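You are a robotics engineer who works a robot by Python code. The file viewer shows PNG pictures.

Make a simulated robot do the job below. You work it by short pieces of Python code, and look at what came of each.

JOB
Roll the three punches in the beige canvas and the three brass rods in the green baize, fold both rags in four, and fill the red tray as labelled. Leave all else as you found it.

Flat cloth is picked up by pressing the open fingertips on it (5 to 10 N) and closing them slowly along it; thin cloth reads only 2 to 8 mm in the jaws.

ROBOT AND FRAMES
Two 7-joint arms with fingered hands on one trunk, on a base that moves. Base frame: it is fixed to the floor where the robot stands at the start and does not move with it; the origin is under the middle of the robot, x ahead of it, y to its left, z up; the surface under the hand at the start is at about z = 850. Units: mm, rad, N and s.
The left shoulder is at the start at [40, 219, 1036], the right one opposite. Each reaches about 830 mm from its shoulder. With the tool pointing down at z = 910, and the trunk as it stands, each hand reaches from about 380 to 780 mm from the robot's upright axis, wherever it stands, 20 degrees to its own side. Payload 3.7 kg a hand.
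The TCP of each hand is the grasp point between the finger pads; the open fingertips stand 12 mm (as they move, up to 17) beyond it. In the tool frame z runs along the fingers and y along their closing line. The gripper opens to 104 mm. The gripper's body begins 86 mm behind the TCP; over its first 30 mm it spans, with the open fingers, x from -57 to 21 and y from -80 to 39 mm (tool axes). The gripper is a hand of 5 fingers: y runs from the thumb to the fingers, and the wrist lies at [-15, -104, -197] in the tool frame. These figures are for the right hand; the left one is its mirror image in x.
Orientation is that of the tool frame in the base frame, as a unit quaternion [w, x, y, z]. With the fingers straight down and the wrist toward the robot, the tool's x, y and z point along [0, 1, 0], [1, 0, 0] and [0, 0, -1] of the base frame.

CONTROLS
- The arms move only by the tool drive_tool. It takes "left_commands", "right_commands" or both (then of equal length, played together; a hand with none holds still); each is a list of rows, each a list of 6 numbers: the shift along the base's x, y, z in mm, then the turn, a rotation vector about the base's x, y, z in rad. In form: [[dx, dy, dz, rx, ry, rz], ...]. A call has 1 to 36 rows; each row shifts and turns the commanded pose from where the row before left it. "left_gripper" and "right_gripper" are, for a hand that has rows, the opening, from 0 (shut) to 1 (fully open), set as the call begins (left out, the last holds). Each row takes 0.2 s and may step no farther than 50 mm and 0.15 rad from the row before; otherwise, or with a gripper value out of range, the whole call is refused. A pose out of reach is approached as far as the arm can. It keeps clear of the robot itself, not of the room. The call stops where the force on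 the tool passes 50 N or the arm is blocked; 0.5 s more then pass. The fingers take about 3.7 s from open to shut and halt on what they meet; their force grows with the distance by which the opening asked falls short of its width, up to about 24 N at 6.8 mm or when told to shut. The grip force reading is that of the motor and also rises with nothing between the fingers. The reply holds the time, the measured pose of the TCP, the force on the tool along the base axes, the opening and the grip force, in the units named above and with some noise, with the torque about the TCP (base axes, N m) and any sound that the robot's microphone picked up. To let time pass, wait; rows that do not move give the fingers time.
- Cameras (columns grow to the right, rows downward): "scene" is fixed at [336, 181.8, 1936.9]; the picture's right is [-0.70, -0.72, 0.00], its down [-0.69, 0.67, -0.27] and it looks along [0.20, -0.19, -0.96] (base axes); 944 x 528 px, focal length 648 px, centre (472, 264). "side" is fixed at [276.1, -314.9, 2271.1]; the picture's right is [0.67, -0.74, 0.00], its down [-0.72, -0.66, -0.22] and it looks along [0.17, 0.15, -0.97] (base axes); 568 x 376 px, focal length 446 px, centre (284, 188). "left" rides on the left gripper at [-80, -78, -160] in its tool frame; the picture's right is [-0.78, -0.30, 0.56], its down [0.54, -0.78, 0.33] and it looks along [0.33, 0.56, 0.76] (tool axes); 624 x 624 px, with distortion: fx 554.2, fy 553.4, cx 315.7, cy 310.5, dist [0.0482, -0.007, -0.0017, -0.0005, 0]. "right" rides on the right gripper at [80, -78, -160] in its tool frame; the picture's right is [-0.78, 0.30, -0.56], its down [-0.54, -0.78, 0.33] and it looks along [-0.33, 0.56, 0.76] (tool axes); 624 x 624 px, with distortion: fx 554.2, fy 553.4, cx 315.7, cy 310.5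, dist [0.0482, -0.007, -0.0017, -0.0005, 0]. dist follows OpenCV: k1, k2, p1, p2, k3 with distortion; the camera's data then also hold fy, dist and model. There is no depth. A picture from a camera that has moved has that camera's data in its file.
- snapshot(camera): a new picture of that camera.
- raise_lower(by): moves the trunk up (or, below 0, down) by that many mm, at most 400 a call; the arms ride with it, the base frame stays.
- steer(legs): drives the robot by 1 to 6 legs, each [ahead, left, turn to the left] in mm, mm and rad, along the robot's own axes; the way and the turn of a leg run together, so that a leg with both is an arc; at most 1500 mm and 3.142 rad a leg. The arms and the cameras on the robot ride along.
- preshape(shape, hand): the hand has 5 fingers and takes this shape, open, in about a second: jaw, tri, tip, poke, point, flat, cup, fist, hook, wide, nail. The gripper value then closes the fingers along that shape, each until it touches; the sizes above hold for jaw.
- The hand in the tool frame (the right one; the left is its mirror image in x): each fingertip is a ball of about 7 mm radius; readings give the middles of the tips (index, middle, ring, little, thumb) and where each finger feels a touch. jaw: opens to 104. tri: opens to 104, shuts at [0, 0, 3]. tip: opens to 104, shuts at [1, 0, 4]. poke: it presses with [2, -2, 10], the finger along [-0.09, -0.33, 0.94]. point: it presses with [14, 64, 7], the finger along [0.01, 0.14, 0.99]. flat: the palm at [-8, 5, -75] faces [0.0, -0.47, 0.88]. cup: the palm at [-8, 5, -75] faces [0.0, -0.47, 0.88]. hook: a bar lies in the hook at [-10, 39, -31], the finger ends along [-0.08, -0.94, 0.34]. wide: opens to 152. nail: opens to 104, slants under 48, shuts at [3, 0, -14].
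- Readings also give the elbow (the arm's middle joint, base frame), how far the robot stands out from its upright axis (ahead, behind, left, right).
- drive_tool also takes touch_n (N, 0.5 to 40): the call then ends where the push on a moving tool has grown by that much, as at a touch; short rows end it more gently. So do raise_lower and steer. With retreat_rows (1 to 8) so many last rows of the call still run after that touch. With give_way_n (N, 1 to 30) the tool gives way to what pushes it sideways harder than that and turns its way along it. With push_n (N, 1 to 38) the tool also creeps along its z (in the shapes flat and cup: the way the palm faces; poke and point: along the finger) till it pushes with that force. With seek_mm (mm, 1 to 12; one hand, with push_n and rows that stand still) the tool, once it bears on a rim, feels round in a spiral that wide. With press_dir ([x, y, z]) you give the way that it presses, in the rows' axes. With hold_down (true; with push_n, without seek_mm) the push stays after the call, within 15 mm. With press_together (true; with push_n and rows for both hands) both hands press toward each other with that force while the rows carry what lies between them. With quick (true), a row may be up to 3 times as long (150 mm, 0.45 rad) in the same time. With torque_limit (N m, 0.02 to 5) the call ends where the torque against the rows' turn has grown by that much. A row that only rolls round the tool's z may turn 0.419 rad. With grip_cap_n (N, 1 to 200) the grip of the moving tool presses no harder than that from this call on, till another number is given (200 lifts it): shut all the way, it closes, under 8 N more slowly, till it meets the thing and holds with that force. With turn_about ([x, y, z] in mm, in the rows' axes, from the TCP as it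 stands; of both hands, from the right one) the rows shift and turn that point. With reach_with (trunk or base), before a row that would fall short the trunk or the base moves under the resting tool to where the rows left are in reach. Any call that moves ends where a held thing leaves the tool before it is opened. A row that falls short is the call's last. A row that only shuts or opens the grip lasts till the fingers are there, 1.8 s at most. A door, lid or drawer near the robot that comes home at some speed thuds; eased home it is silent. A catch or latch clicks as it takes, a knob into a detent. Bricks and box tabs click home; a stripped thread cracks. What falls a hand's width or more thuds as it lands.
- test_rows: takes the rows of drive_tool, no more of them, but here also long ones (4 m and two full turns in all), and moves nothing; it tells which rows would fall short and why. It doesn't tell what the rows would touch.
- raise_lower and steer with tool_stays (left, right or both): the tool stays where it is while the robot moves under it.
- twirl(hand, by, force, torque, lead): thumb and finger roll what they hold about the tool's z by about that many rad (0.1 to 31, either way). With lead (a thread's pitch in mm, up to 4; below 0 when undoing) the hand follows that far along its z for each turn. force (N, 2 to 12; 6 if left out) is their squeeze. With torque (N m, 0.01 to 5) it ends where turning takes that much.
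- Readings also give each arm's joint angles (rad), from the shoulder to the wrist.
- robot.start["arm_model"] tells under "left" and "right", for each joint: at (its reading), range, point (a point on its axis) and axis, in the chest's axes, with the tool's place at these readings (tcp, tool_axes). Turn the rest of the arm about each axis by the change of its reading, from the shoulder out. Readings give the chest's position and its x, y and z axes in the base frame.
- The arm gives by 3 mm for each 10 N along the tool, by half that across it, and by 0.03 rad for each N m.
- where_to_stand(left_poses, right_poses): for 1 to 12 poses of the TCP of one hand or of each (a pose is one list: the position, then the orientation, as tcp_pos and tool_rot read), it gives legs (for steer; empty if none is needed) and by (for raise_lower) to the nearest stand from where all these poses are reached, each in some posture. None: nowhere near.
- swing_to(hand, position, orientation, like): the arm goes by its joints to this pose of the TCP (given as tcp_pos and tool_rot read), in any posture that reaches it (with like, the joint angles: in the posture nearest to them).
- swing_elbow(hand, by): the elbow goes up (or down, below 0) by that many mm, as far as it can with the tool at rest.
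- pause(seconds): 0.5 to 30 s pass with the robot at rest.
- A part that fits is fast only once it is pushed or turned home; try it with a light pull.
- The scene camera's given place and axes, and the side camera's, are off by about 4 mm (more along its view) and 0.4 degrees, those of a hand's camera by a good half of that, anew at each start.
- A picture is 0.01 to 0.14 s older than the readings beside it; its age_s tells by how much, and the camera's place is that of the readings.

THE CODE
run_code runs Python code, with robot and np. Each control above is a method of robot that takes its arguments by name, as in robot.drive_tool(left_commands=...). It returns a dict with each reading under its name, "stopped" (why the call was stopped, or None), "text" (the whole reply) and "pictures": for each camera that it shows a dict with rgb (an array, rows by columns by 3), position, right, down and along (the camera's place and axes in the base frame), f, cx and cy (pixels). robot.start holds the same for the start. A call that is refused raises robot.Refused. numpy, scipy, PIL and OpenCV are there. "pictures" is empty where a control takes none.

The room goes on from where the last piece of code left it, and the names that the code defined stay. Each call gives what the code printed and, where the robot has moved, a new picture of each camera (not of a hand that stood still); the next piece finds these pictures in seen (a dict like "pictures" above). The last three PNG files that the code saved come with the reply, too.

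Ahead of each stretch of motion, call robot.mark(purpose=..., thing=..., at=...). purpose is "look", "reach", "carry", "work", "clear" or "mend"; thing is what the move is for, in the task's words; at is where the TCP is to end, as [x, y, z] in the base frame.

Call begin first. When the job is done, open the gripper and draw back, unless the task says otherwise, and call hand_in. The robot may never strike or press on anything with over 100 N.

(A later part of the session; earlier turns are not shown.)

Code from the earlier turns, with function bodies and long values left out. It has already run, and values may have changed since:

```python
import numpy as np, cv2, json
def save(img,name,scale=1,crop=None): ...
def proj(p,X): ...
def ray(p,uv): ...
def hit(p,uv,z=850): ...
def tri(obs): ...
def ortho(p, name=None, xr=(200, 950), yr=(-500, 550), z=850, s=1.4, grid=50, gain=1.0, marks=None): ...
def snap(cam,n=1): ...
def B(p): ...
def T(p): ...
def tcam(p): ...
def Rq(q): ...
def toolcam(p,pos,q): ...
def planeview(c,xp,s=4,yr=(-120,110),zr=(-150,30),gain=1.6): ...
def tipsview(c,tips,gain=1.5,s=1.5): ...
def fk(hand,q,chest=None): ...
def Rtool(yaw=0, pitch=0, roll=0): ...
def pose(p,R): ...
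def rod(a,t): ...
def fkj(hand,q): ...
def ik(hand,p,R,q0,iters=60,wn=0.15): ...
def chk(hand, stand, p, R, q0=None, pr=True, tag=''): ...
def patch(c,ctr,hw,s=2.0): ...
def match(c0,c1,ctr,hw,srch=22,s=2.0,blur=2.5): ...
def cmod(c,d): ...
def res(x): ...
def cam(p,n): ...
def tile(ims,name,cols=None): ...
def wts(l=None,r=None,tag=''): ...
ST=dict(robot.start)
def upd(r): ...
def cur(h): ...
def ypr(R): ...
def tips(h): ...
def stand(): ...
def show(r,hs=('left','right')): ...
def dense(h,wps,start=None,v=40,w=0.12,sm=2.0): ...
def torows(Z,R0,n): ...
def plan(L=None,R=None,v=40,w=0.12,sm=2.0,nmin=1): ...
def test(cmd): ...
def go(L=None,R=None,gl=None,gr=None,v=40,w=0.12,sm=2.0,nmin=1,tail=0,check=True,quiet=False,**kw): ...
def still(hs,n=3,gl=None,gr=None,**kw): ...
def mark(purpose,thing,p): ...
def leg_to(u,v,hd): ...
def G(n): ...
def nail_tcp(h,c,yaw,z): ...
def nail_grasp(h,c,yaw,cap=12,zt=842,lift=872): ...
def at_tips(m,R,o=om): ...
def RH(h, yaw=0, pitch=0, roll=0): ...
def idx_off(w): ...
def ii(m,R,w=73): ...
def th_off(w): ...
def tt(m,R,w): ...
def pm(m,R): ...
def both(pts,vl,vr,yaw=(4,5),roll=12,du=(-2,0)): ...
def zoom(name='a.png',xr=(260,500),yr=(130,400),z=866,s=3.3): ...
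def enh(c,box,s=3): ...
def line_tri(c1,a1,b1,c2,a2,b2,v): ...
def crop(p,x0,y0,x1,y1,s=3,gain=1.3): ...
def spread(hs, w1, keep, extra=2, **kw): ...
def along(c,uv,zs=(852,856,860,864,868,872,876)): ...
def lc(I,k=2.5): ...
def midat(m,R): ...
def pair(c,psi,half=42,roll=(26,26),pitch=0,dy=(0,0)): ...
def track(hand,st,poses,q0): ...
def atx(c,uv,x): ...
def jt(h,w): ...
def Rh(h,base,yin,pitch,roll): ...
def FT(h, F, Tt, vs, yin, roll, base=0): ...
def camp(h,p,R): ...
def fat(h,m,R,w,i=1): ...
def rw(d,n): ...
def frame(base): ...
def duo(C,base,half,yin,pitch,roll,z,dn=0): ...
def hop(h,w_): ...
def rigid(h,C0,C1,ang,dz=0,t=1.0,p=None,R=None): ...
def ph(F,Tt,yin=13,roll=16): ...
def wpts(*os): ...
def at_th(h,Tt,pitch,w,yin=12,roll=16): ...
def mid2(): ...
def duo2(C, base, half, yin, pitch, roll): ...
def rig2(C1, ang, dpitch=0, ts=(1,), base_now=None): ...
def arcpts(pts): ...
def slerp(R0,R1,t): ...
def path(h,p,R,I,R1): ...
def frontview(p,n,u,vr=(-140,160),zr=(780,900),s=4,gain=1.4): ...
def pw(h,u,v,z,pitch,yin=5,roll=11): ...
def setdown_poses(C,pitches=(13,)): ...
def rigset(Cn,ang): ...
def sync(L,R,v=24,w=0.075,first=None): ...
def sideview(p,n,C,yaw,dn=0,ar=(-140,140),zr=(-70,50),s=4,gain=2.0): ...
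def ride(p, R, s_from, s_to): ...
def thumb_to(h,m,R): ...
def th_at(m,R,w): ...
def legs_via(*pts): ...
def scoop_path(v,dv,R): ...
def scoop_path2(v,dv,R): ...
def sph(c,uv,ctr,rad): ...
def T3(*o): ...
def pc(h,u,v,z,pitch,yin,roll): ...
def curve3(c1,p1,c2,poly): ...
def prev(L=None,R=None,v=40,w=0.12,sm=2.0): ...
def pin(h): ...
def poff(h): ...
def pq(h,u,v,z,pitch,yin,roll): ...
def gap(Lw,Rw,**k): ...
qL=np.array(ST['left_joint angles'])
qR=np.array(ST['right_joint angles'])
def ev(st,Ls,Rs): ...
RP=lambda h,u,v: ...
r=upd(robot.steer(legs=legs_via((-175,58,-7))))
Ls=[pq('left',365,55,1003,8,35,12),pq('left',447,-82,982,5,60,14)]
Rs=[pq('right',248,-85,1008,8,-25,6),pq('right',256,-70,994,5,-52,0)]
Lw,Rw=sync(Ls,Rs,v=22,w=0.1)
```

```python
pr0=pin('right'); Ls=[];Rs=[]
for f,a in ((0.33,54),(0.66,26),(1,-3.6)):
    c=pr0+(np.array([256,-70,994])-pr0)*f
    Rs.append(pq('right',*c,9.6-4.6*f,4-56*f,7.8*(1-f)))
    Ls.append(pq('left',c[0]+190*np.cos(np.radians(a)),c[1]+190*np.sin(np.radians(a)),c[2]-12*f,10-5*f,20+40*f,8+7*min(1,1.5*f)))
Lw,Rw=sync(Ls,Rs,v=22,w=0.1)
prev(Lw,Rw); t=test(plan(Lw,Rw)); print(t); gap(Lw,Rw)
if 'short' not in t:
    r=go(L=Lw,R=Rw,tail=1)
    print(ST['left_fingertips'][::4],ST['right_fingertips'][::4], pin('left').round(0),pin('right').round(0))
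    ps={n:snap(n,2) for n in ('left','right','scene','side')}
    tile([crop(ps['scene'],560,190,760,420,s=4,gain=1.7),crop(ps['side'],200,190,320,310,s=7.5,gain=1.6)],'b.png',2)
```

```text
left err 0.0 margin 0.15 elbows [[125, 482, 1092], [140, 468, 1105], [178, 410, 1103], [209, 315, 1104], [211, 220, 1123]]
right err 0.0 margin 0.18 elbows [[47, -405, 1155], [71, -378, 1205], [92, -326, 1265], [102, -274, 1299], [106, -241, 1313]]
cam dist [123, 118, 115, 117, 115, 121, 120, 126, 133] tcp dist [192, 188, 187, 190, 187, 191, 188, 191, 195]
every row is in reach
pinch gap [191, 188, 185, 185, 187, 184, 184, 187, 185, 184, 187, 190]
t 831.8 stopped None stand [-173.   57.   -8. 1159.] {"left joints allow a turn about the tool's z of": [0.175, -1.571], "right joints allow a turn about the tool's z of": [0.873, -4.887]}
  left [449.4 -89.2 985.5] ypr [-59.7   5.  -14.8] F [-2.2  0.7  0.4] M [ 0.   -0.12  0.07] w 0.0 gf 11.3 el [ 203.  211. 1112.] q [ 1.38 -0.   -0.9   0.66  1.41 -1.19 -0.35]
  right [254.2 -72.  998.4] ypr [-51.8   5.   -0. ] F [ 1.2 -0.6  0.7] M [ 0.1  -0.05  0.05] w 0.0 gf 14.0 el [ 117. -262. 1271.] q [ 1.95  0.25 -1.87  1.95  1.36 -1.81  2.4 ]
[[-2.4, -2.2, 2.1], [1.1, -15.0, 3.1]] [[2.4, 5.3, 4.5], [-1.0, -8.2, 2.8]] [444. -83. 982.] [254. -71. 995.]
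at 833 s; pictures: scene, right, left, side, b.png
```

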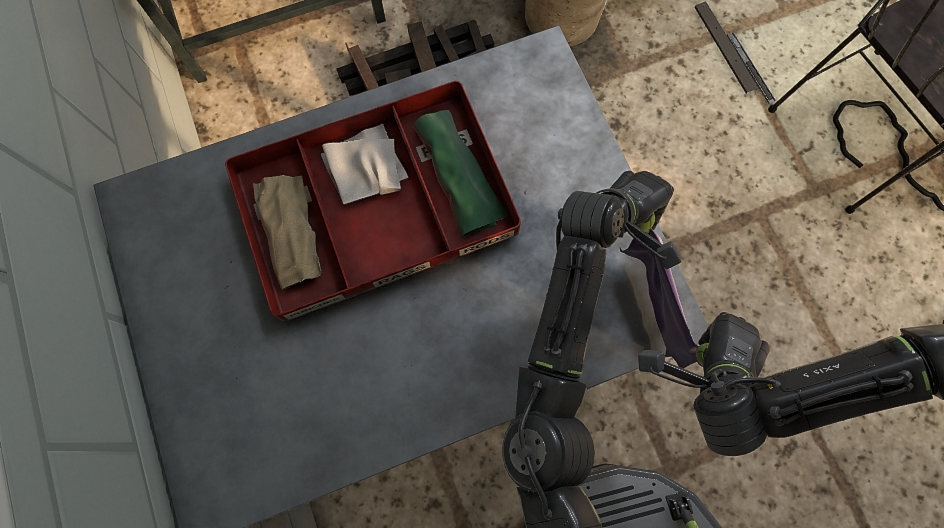

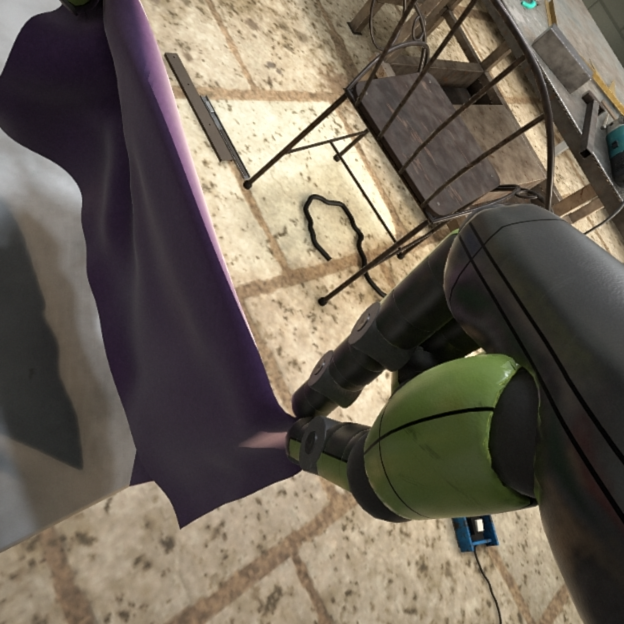

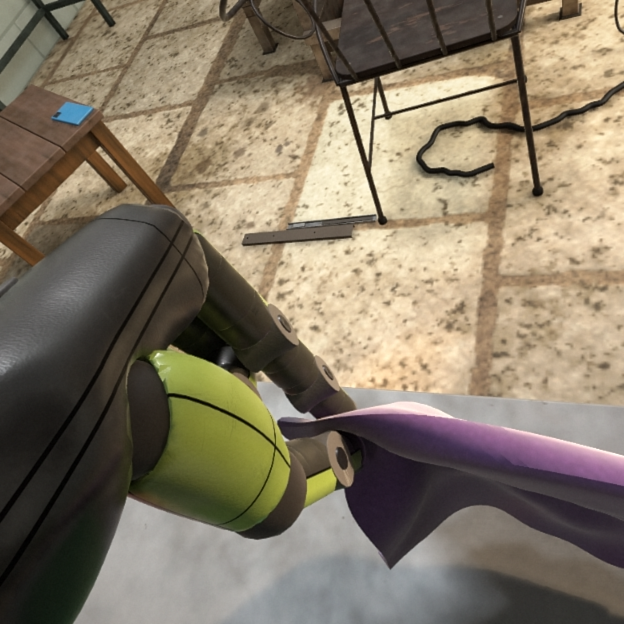

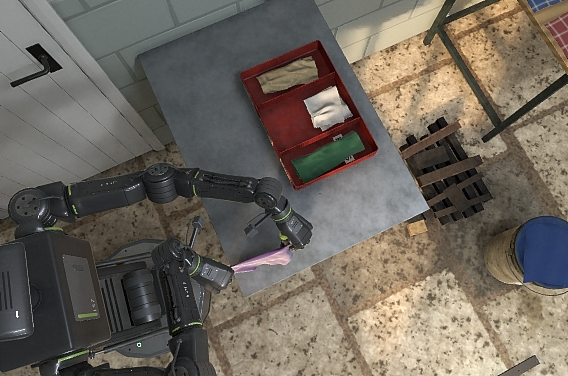

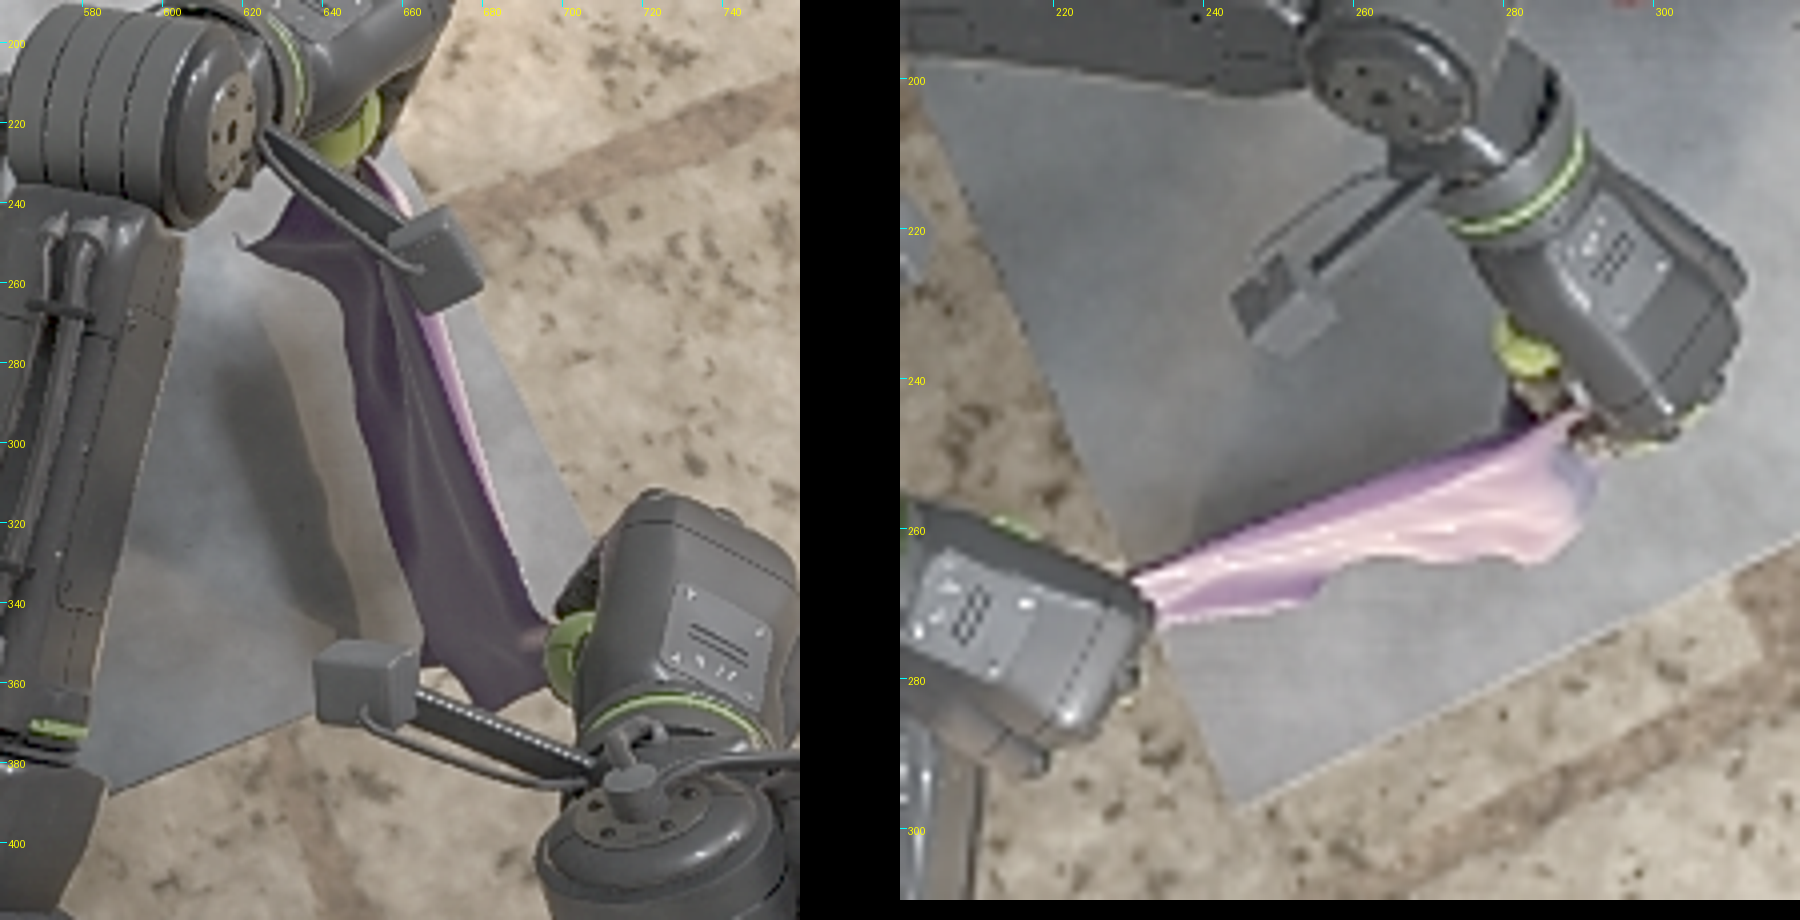

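```python
print(pin('left'),pin('right'),stand() if callable(stand) else stand)
```

```text
[444.09140288 -82.62893737 982.41365365] [254.09335927 -70.65373287 994.63787794] (np.float64(-172.78050476208156), np.float64(56.82919297474069), np.float64(-8.052171582907468), 1159.2)
at 833 s; pictures: none, as the robot has not moved
```

```python
sc=cam(snap('scene',2),'scene'); sd=cam(snap('side',2),'side')
tile([ortho(sc,None,xr=(150,900),yr=(-250,560),s=1.2,gain=1.3),ortho(sd,None,xr=(150,900),yr=(-250,560),s=1.2,gain=1.3)],'a.png',2)
l=snap('left');r=snap('right')
tile([crop(l,0,0,624,624,1.4),crop(r,0,0,624,624,1.4)],'b.png',2)
Ls=[pq('left',445,-10,915,8,60,14),pq('left',445,55,868,12,60,14)]
Rs=[pq('right',256,2,920,8,-52,0),pq('right',256,67,868,12,-52,0)]
L,R=sync(Ls,Rs,v=16)
prev(L,R); gap(L,R); print(test(plan(L,R,40,0.12,2.0,1)))
```

```text
left err 0.0 margin 0.43 elbows [[209, 215, 1114], [209, 250, 1093], [201, 287, 1064], [187, 320, 1036], [174, 338, 1017]]
right err 0.0 margin 0.1 elbows [[105, -243, 1313], [122, -211, 1294], [141, -169, 1255], [149, -126, 1208], [148, -96, 1167]]
cam dist [134, 134, 133, 133, 132, 132, 132, 132, 132] tcp dist [196, 196, 195, 195, 195, 194, 194, 194, 194]
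pinch gap [190, 190, 190, 190, 189, 189, 189, 189, 189, 189, 189, 189]
every row is in reach
at 833 s; pictures: scene, side, a.png, b.png
```

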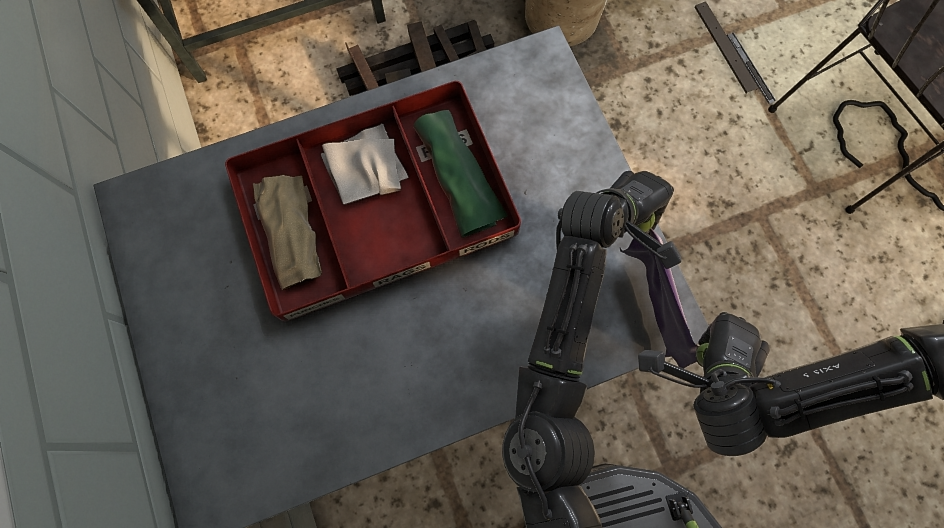

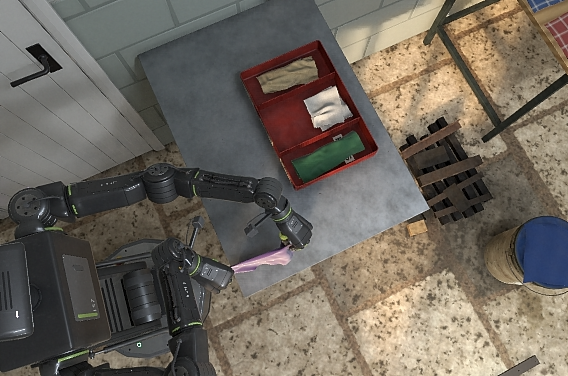

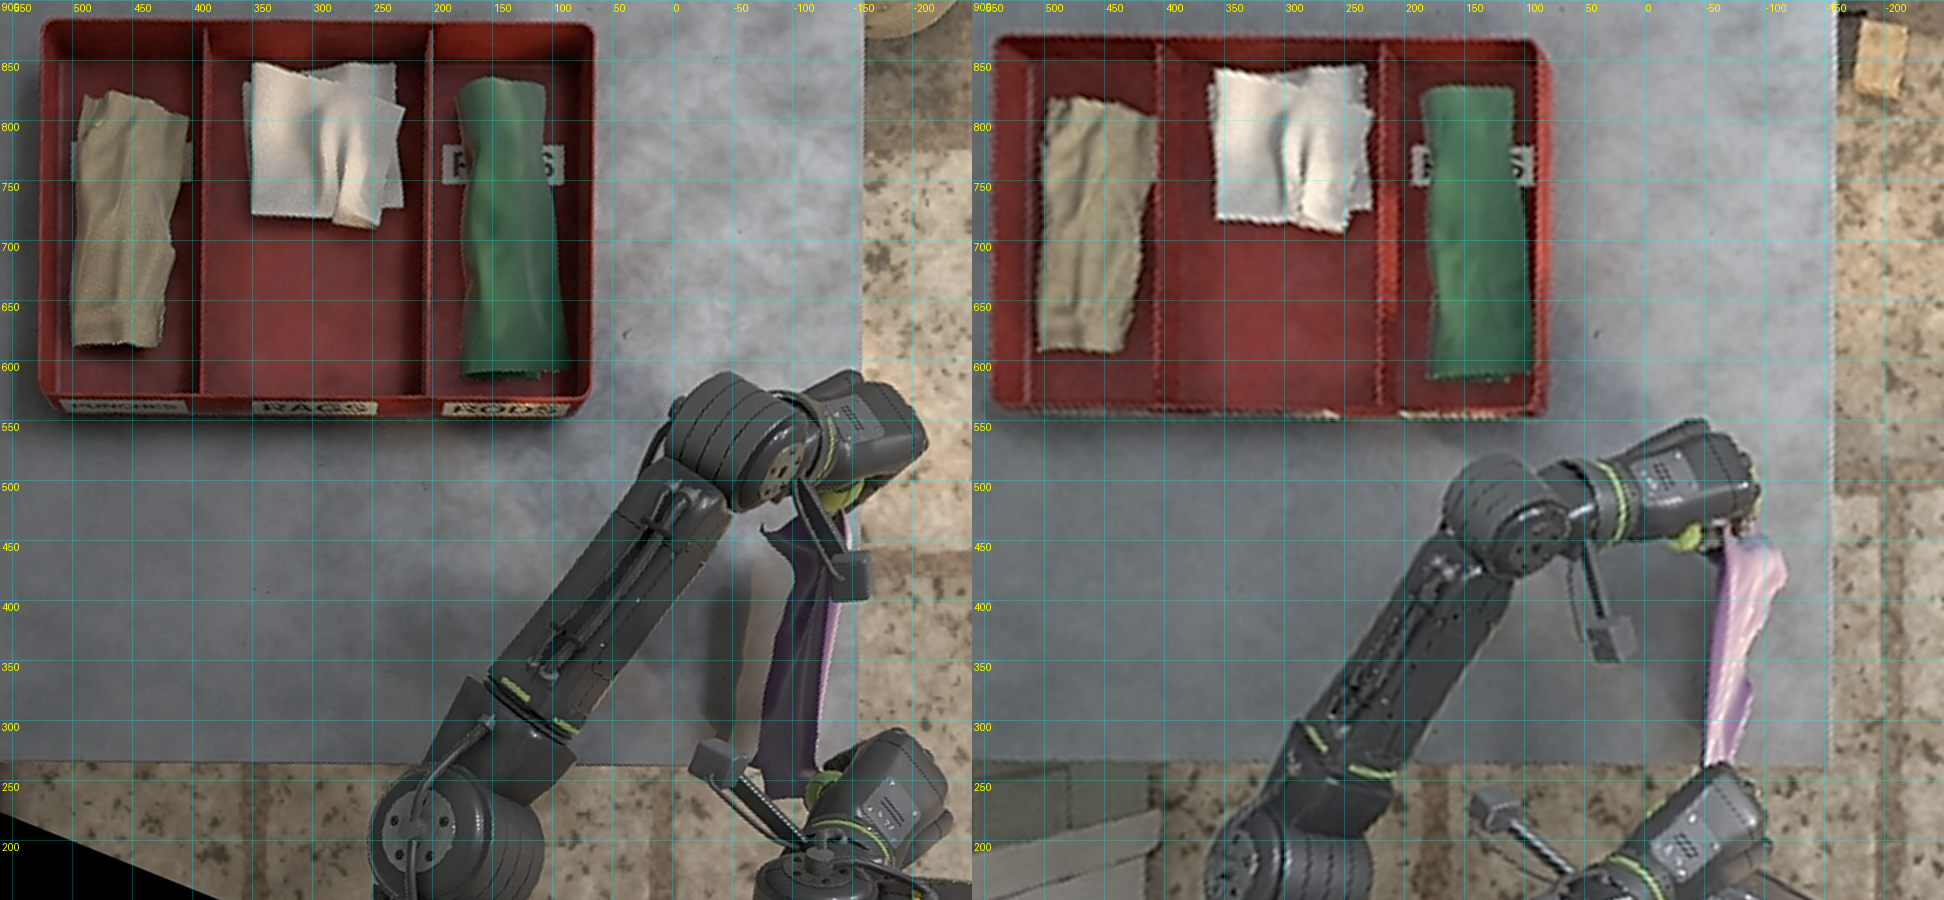

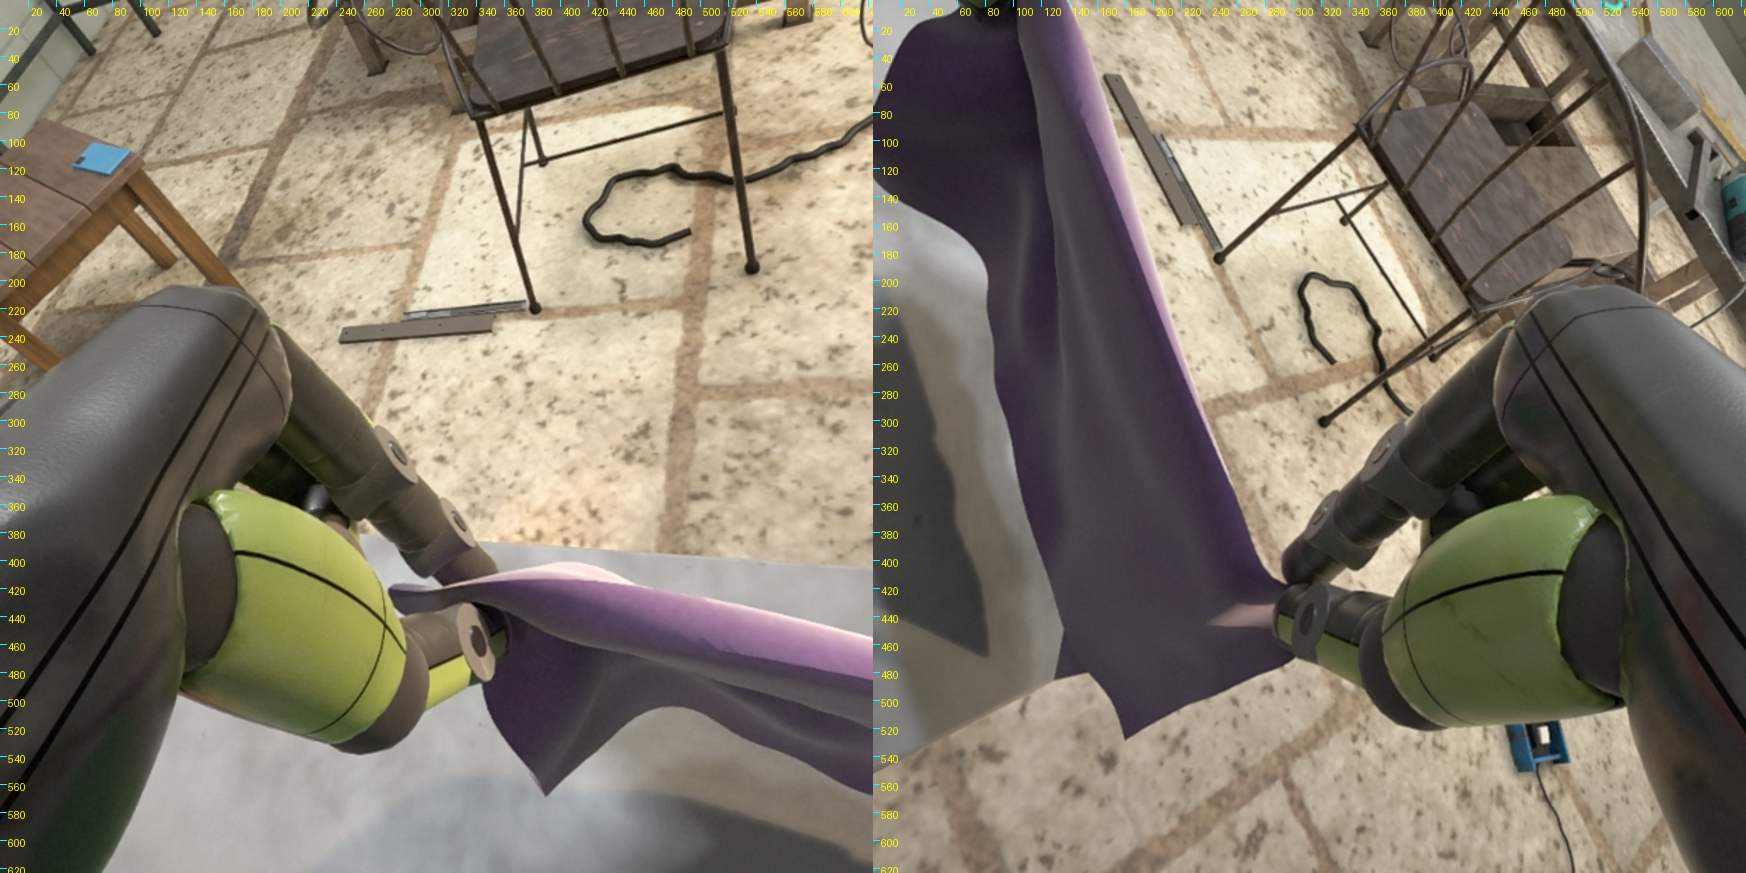

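```python
mark('work','purple rag',(350,60,868))
Ls=[pq('left',445,-66,950,5,60,15),pq('left',445,-12,931,7,60,14)]
Rs=[pq('right',255,-54,961,5,-52,0),pq('right',256,0,938,7,-52,0)]
L,R=sync(Ls,Rs,v=14)
prev(L,R); gap(L,R)
r=go(L,R)
l=snap('left');rr=snap('right')
tile([crop(l,0,0,624,624,1.4),crop(rr,0,0,624,624,1.4)],'b.png',2)
zoom('a.png',xr=(200,520),yr=(-170,100),z=870,s=3)
```

```text
left err 0.0 margin 0.43 elbows [[209, 215, 1114], [210, 225, 1109], [209, 245, 1094], [206, 275, 1079], [203, 290, 1070]]
right err 0.0 margin 0.33 elbows [[105, -243, 1313], [113, -235, 1303], [126, -215, 1284], [134, -184, 1273], [138, -166, 1265]]
cam dist [134, 134, 134, 134, 134, 133, 133, 132, 132] tcp dist [196, 196, 196, 196, 196, 195, 195, 195, 195]
pinch gap [190, 190, 190, 190, 190, 190, 190, 190, 189, 189, 189, 189]
t 834.9 stopped None stand [-173.   57.   -8. 1158.] {"left joints allow a turn about the tool's z of": [0.349, -1.745], "right joints allow a turn about the tool's z of": [0.698, -1.92]}
  left [451.1 -17.1 934.2] ypr [-60.1   7.2 -14. ] F [-1.5  0.3  0.2] M [ 0.02 -0.05  0.03] w 0.0 gf 12.4 el [ 195.  281. 1058.] q [ 1.2   0.21 -0.86  0.91  1.41 -1.17 -0.4 ]
  right [256.   -1.2 941. ] ypr [-52.3   7.2   0.1] F [ 0.7 -0.7  0.2] M [ 0.08 -0.1   0.07] w 0.0 gf 14.2 el [ 143. -179. 1238.] q [ 1.84 -0.03 -1.94  1.78  1.33 -1.79  2.53]
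at 835 s; pictures: scene, right, left, side, b.png, a.png
```

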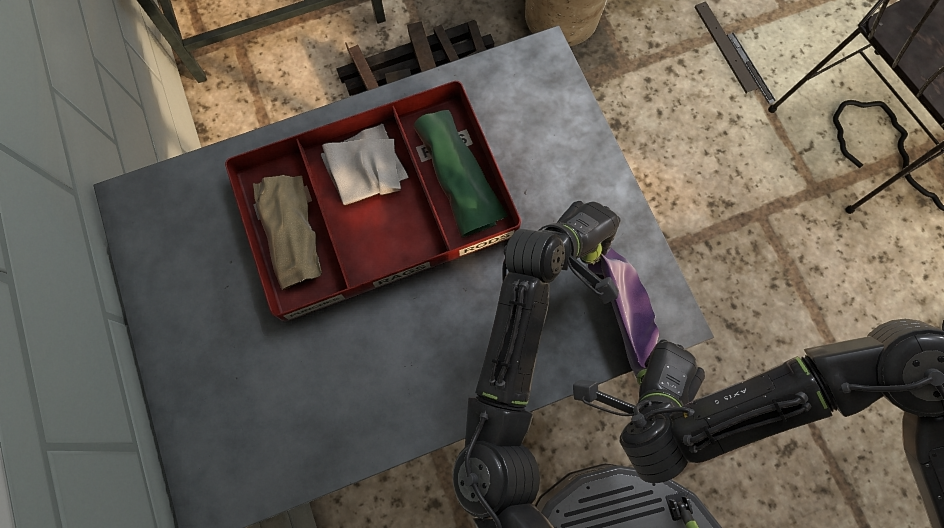

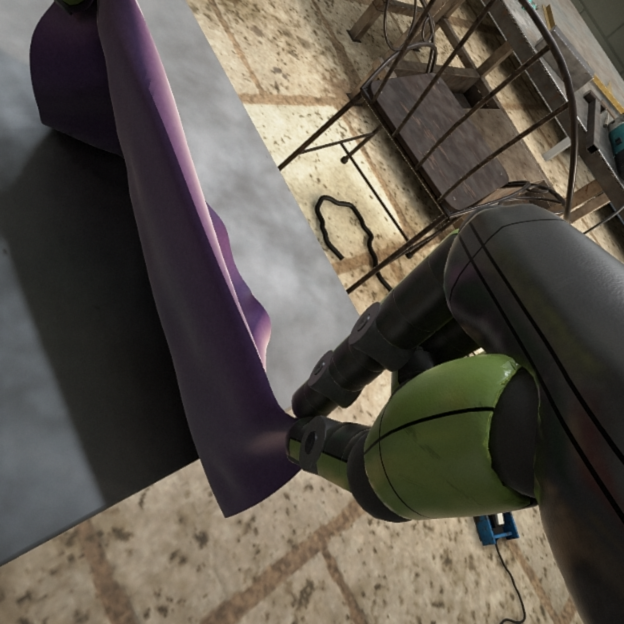

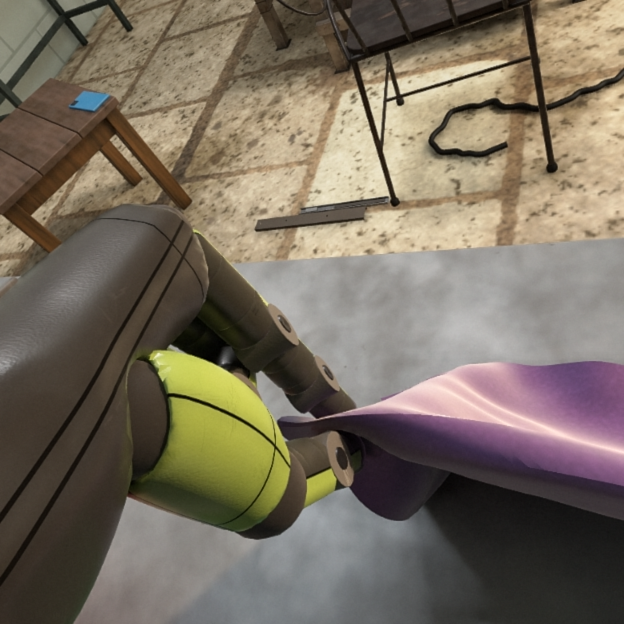

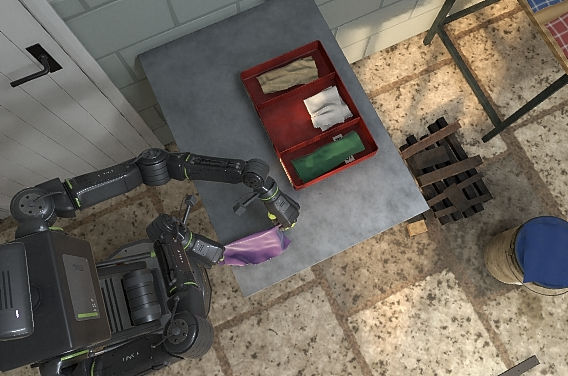

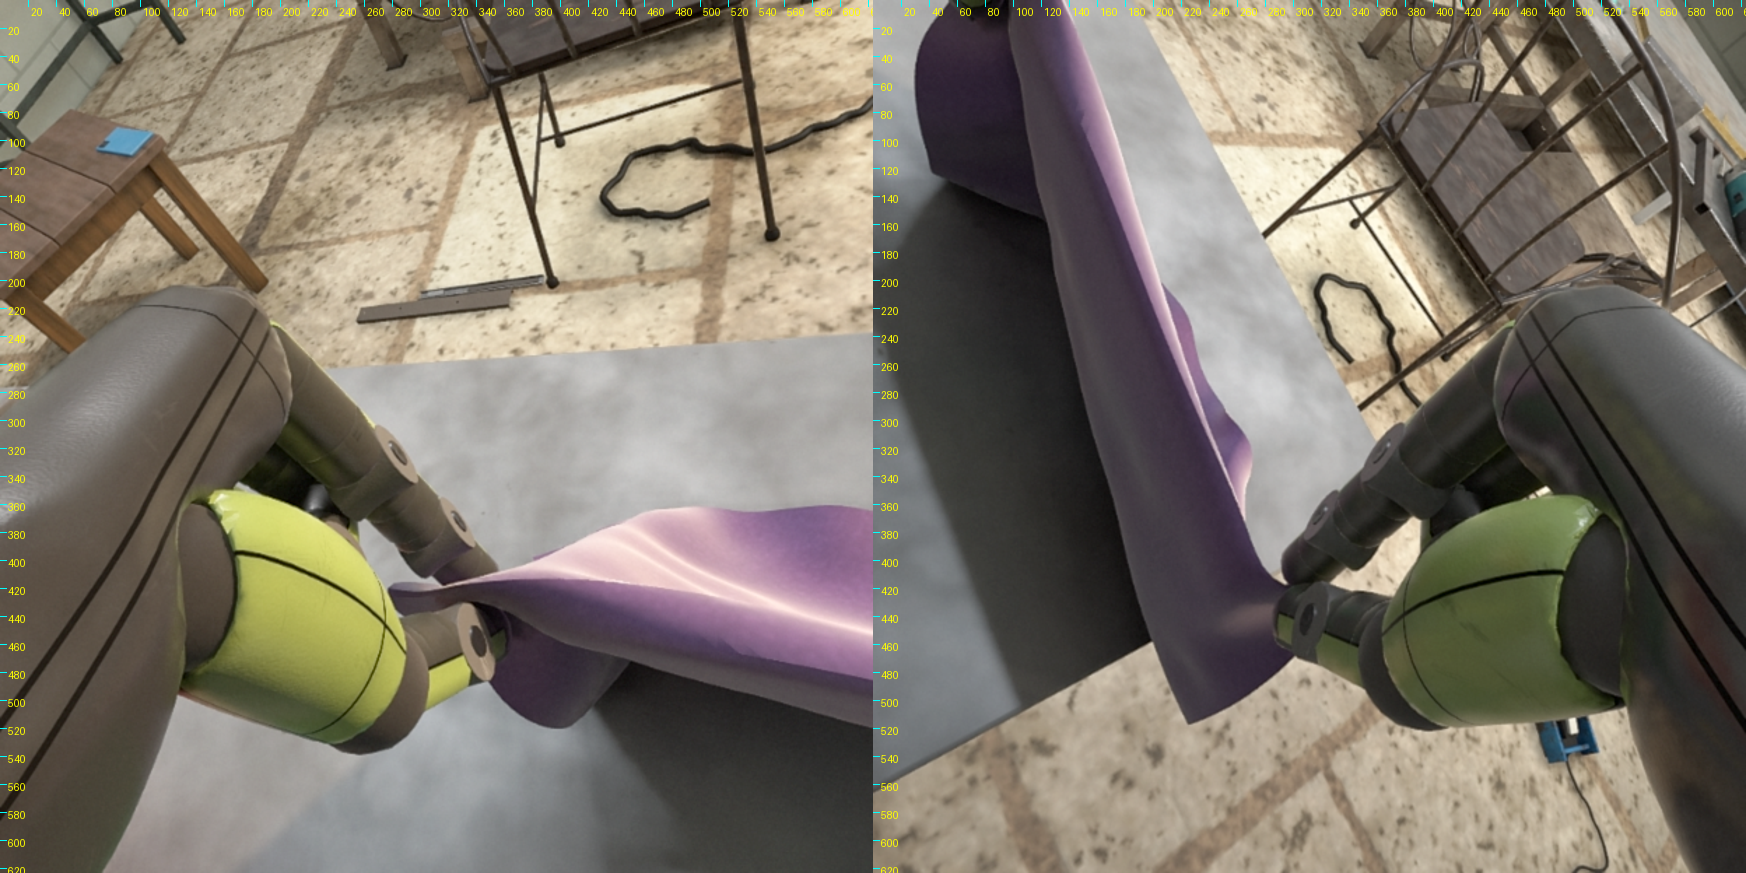

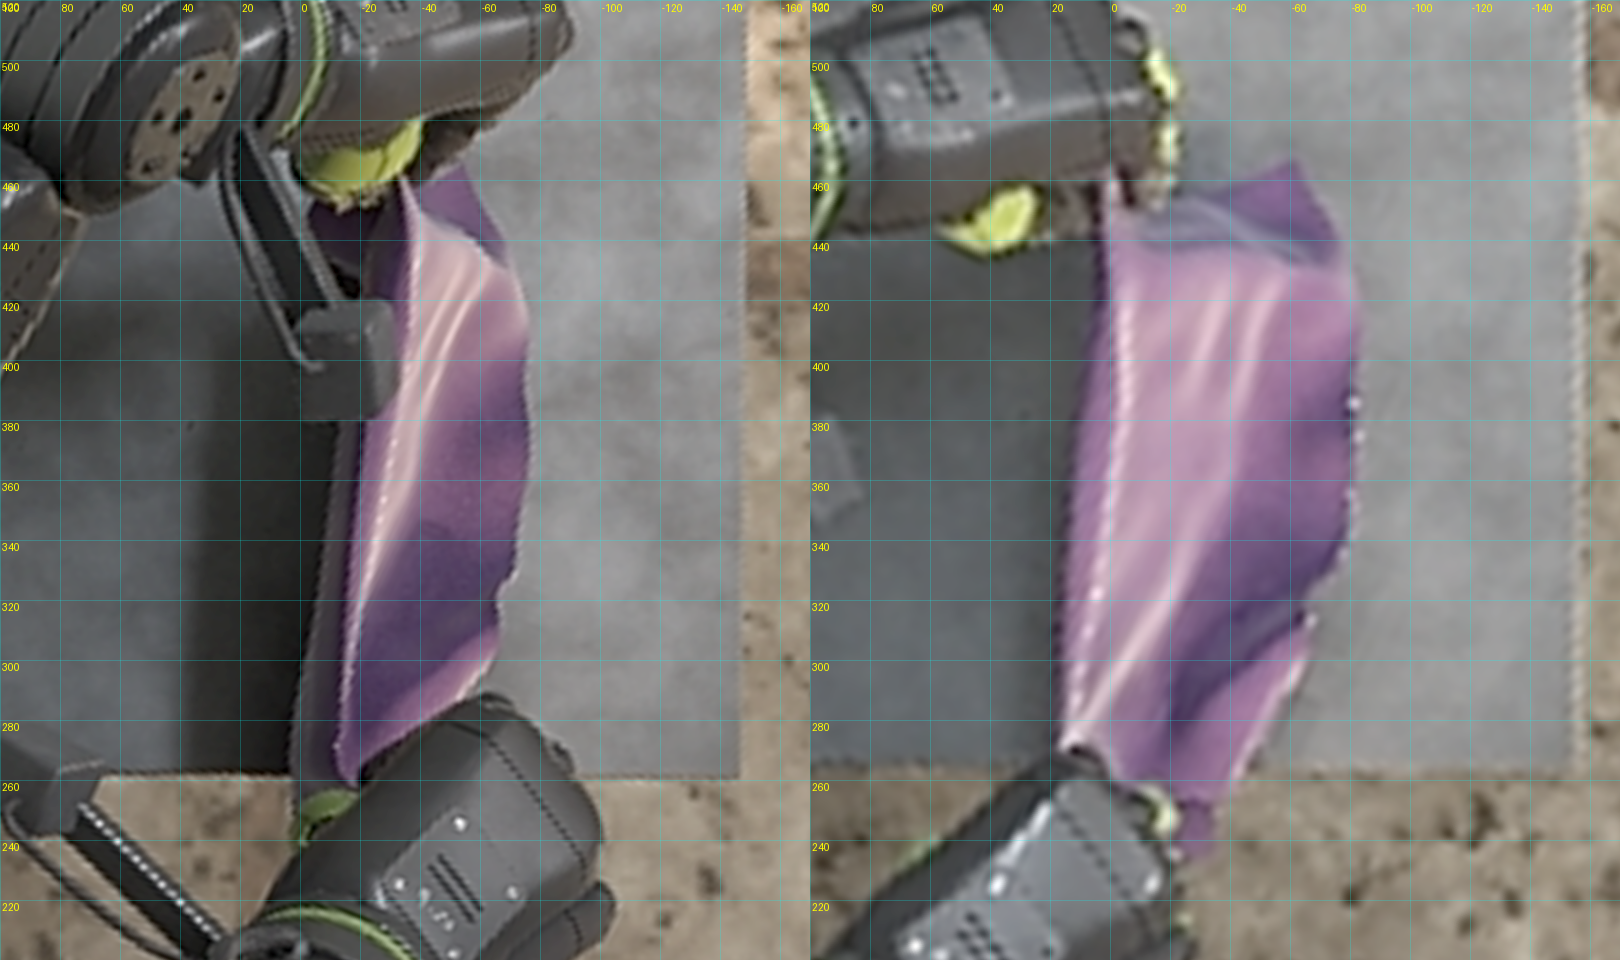

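```python
Ls=[pq('left',445,24,902,10,60,14),pq('left',445,56,869,14,60,14)]
Rs=[pq('right',256,36,906,10,-52,0),pq('right',256,68,869,14,-52,0)]
L,R=sync(Ls,Rs,v=14)
prev(L,R); gap(L,R)
r=go(L,R)
l=snap('left');rr=snap('right')
tile([crop(l,0,0,624,624,1.4),crop(rr,0,0,624,624,1.4)],'b.png',2)
zoom('a.png',xr=(200,520),yr=(-130,140),z=856,s=3)
print(tips('left'),tips('right'))
```

```text
left err 0.0 margin 0.63 elbows [[200, 283, 1059], [197, 298, 1052], [188, 319, 1036], [176, 334, 1018], [169, 339, 1007]]
right err 0.0 margin 0.07 elbows [[138, -165, 1264], [142, -150, 1250], [147, -125, 1222], [148, -102, 1187], [146, -89, 1166]]
cam dist [132, 132, 132, 132, 132, 132, 132, 132, 132] tcp dist [195, 195, 195, 195, 195, 194, 194, 194, 194]
pinch gap [190, 190, 190, 189, 189, 189, 189, 189, 189, 189, 189, 189]
t 837.2 stopped None stand [-173.   57.   -8. 1160.] {"left joints allow a turn about the tool's z of": [0.524, -1.745], "right joints allow a turn about the tool's z of": [0.524, -2.094]}
  left [448.7  50.2 873.6] ypr [-59.9  13.9 -14.4] F [-0.8  0.   0.1] M [ 0.04 -0.07  0.06] w 0.0 gf 12.3 el [ 165.  339. 1010.] q [ 1.    0.38 -0.78  1.02  1.53 -1.06 -0.62]
  right [256.4  67.9 873. ] ypr [-51.9  14.1   0.1] F [-0.1 -0.7  1.2] M [ 0.12 -0.    0.07] w 0.0 gf 14.4 el [ 145. -105. 1129.] q [ 1.49 -0.26 -1.89  1.48  1.   -2.01  2.5 ]
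[[445.34837272  50.28045154 871.67848327]
 [460.38943124  73.86104098 927.12271075]
 [473.49887651  87.58496654 927.69394808]
 [485.08377449  93.73660936 929.45105629]
 [442.04863791  62.22516609 866.82816941]] [[262.09028252  64.47027112 869.92694918]
 [240.18263666  75.02535468 929.48788658]
 [224.22539833  69.42502405 935.9262747 ]
 [213.06991152  63.7042395  940.04546615]
 [251.08454671  73.00817684 868.29050632]]
at 837 s; pictures: scene, right, left, side, b.png, a.png
```

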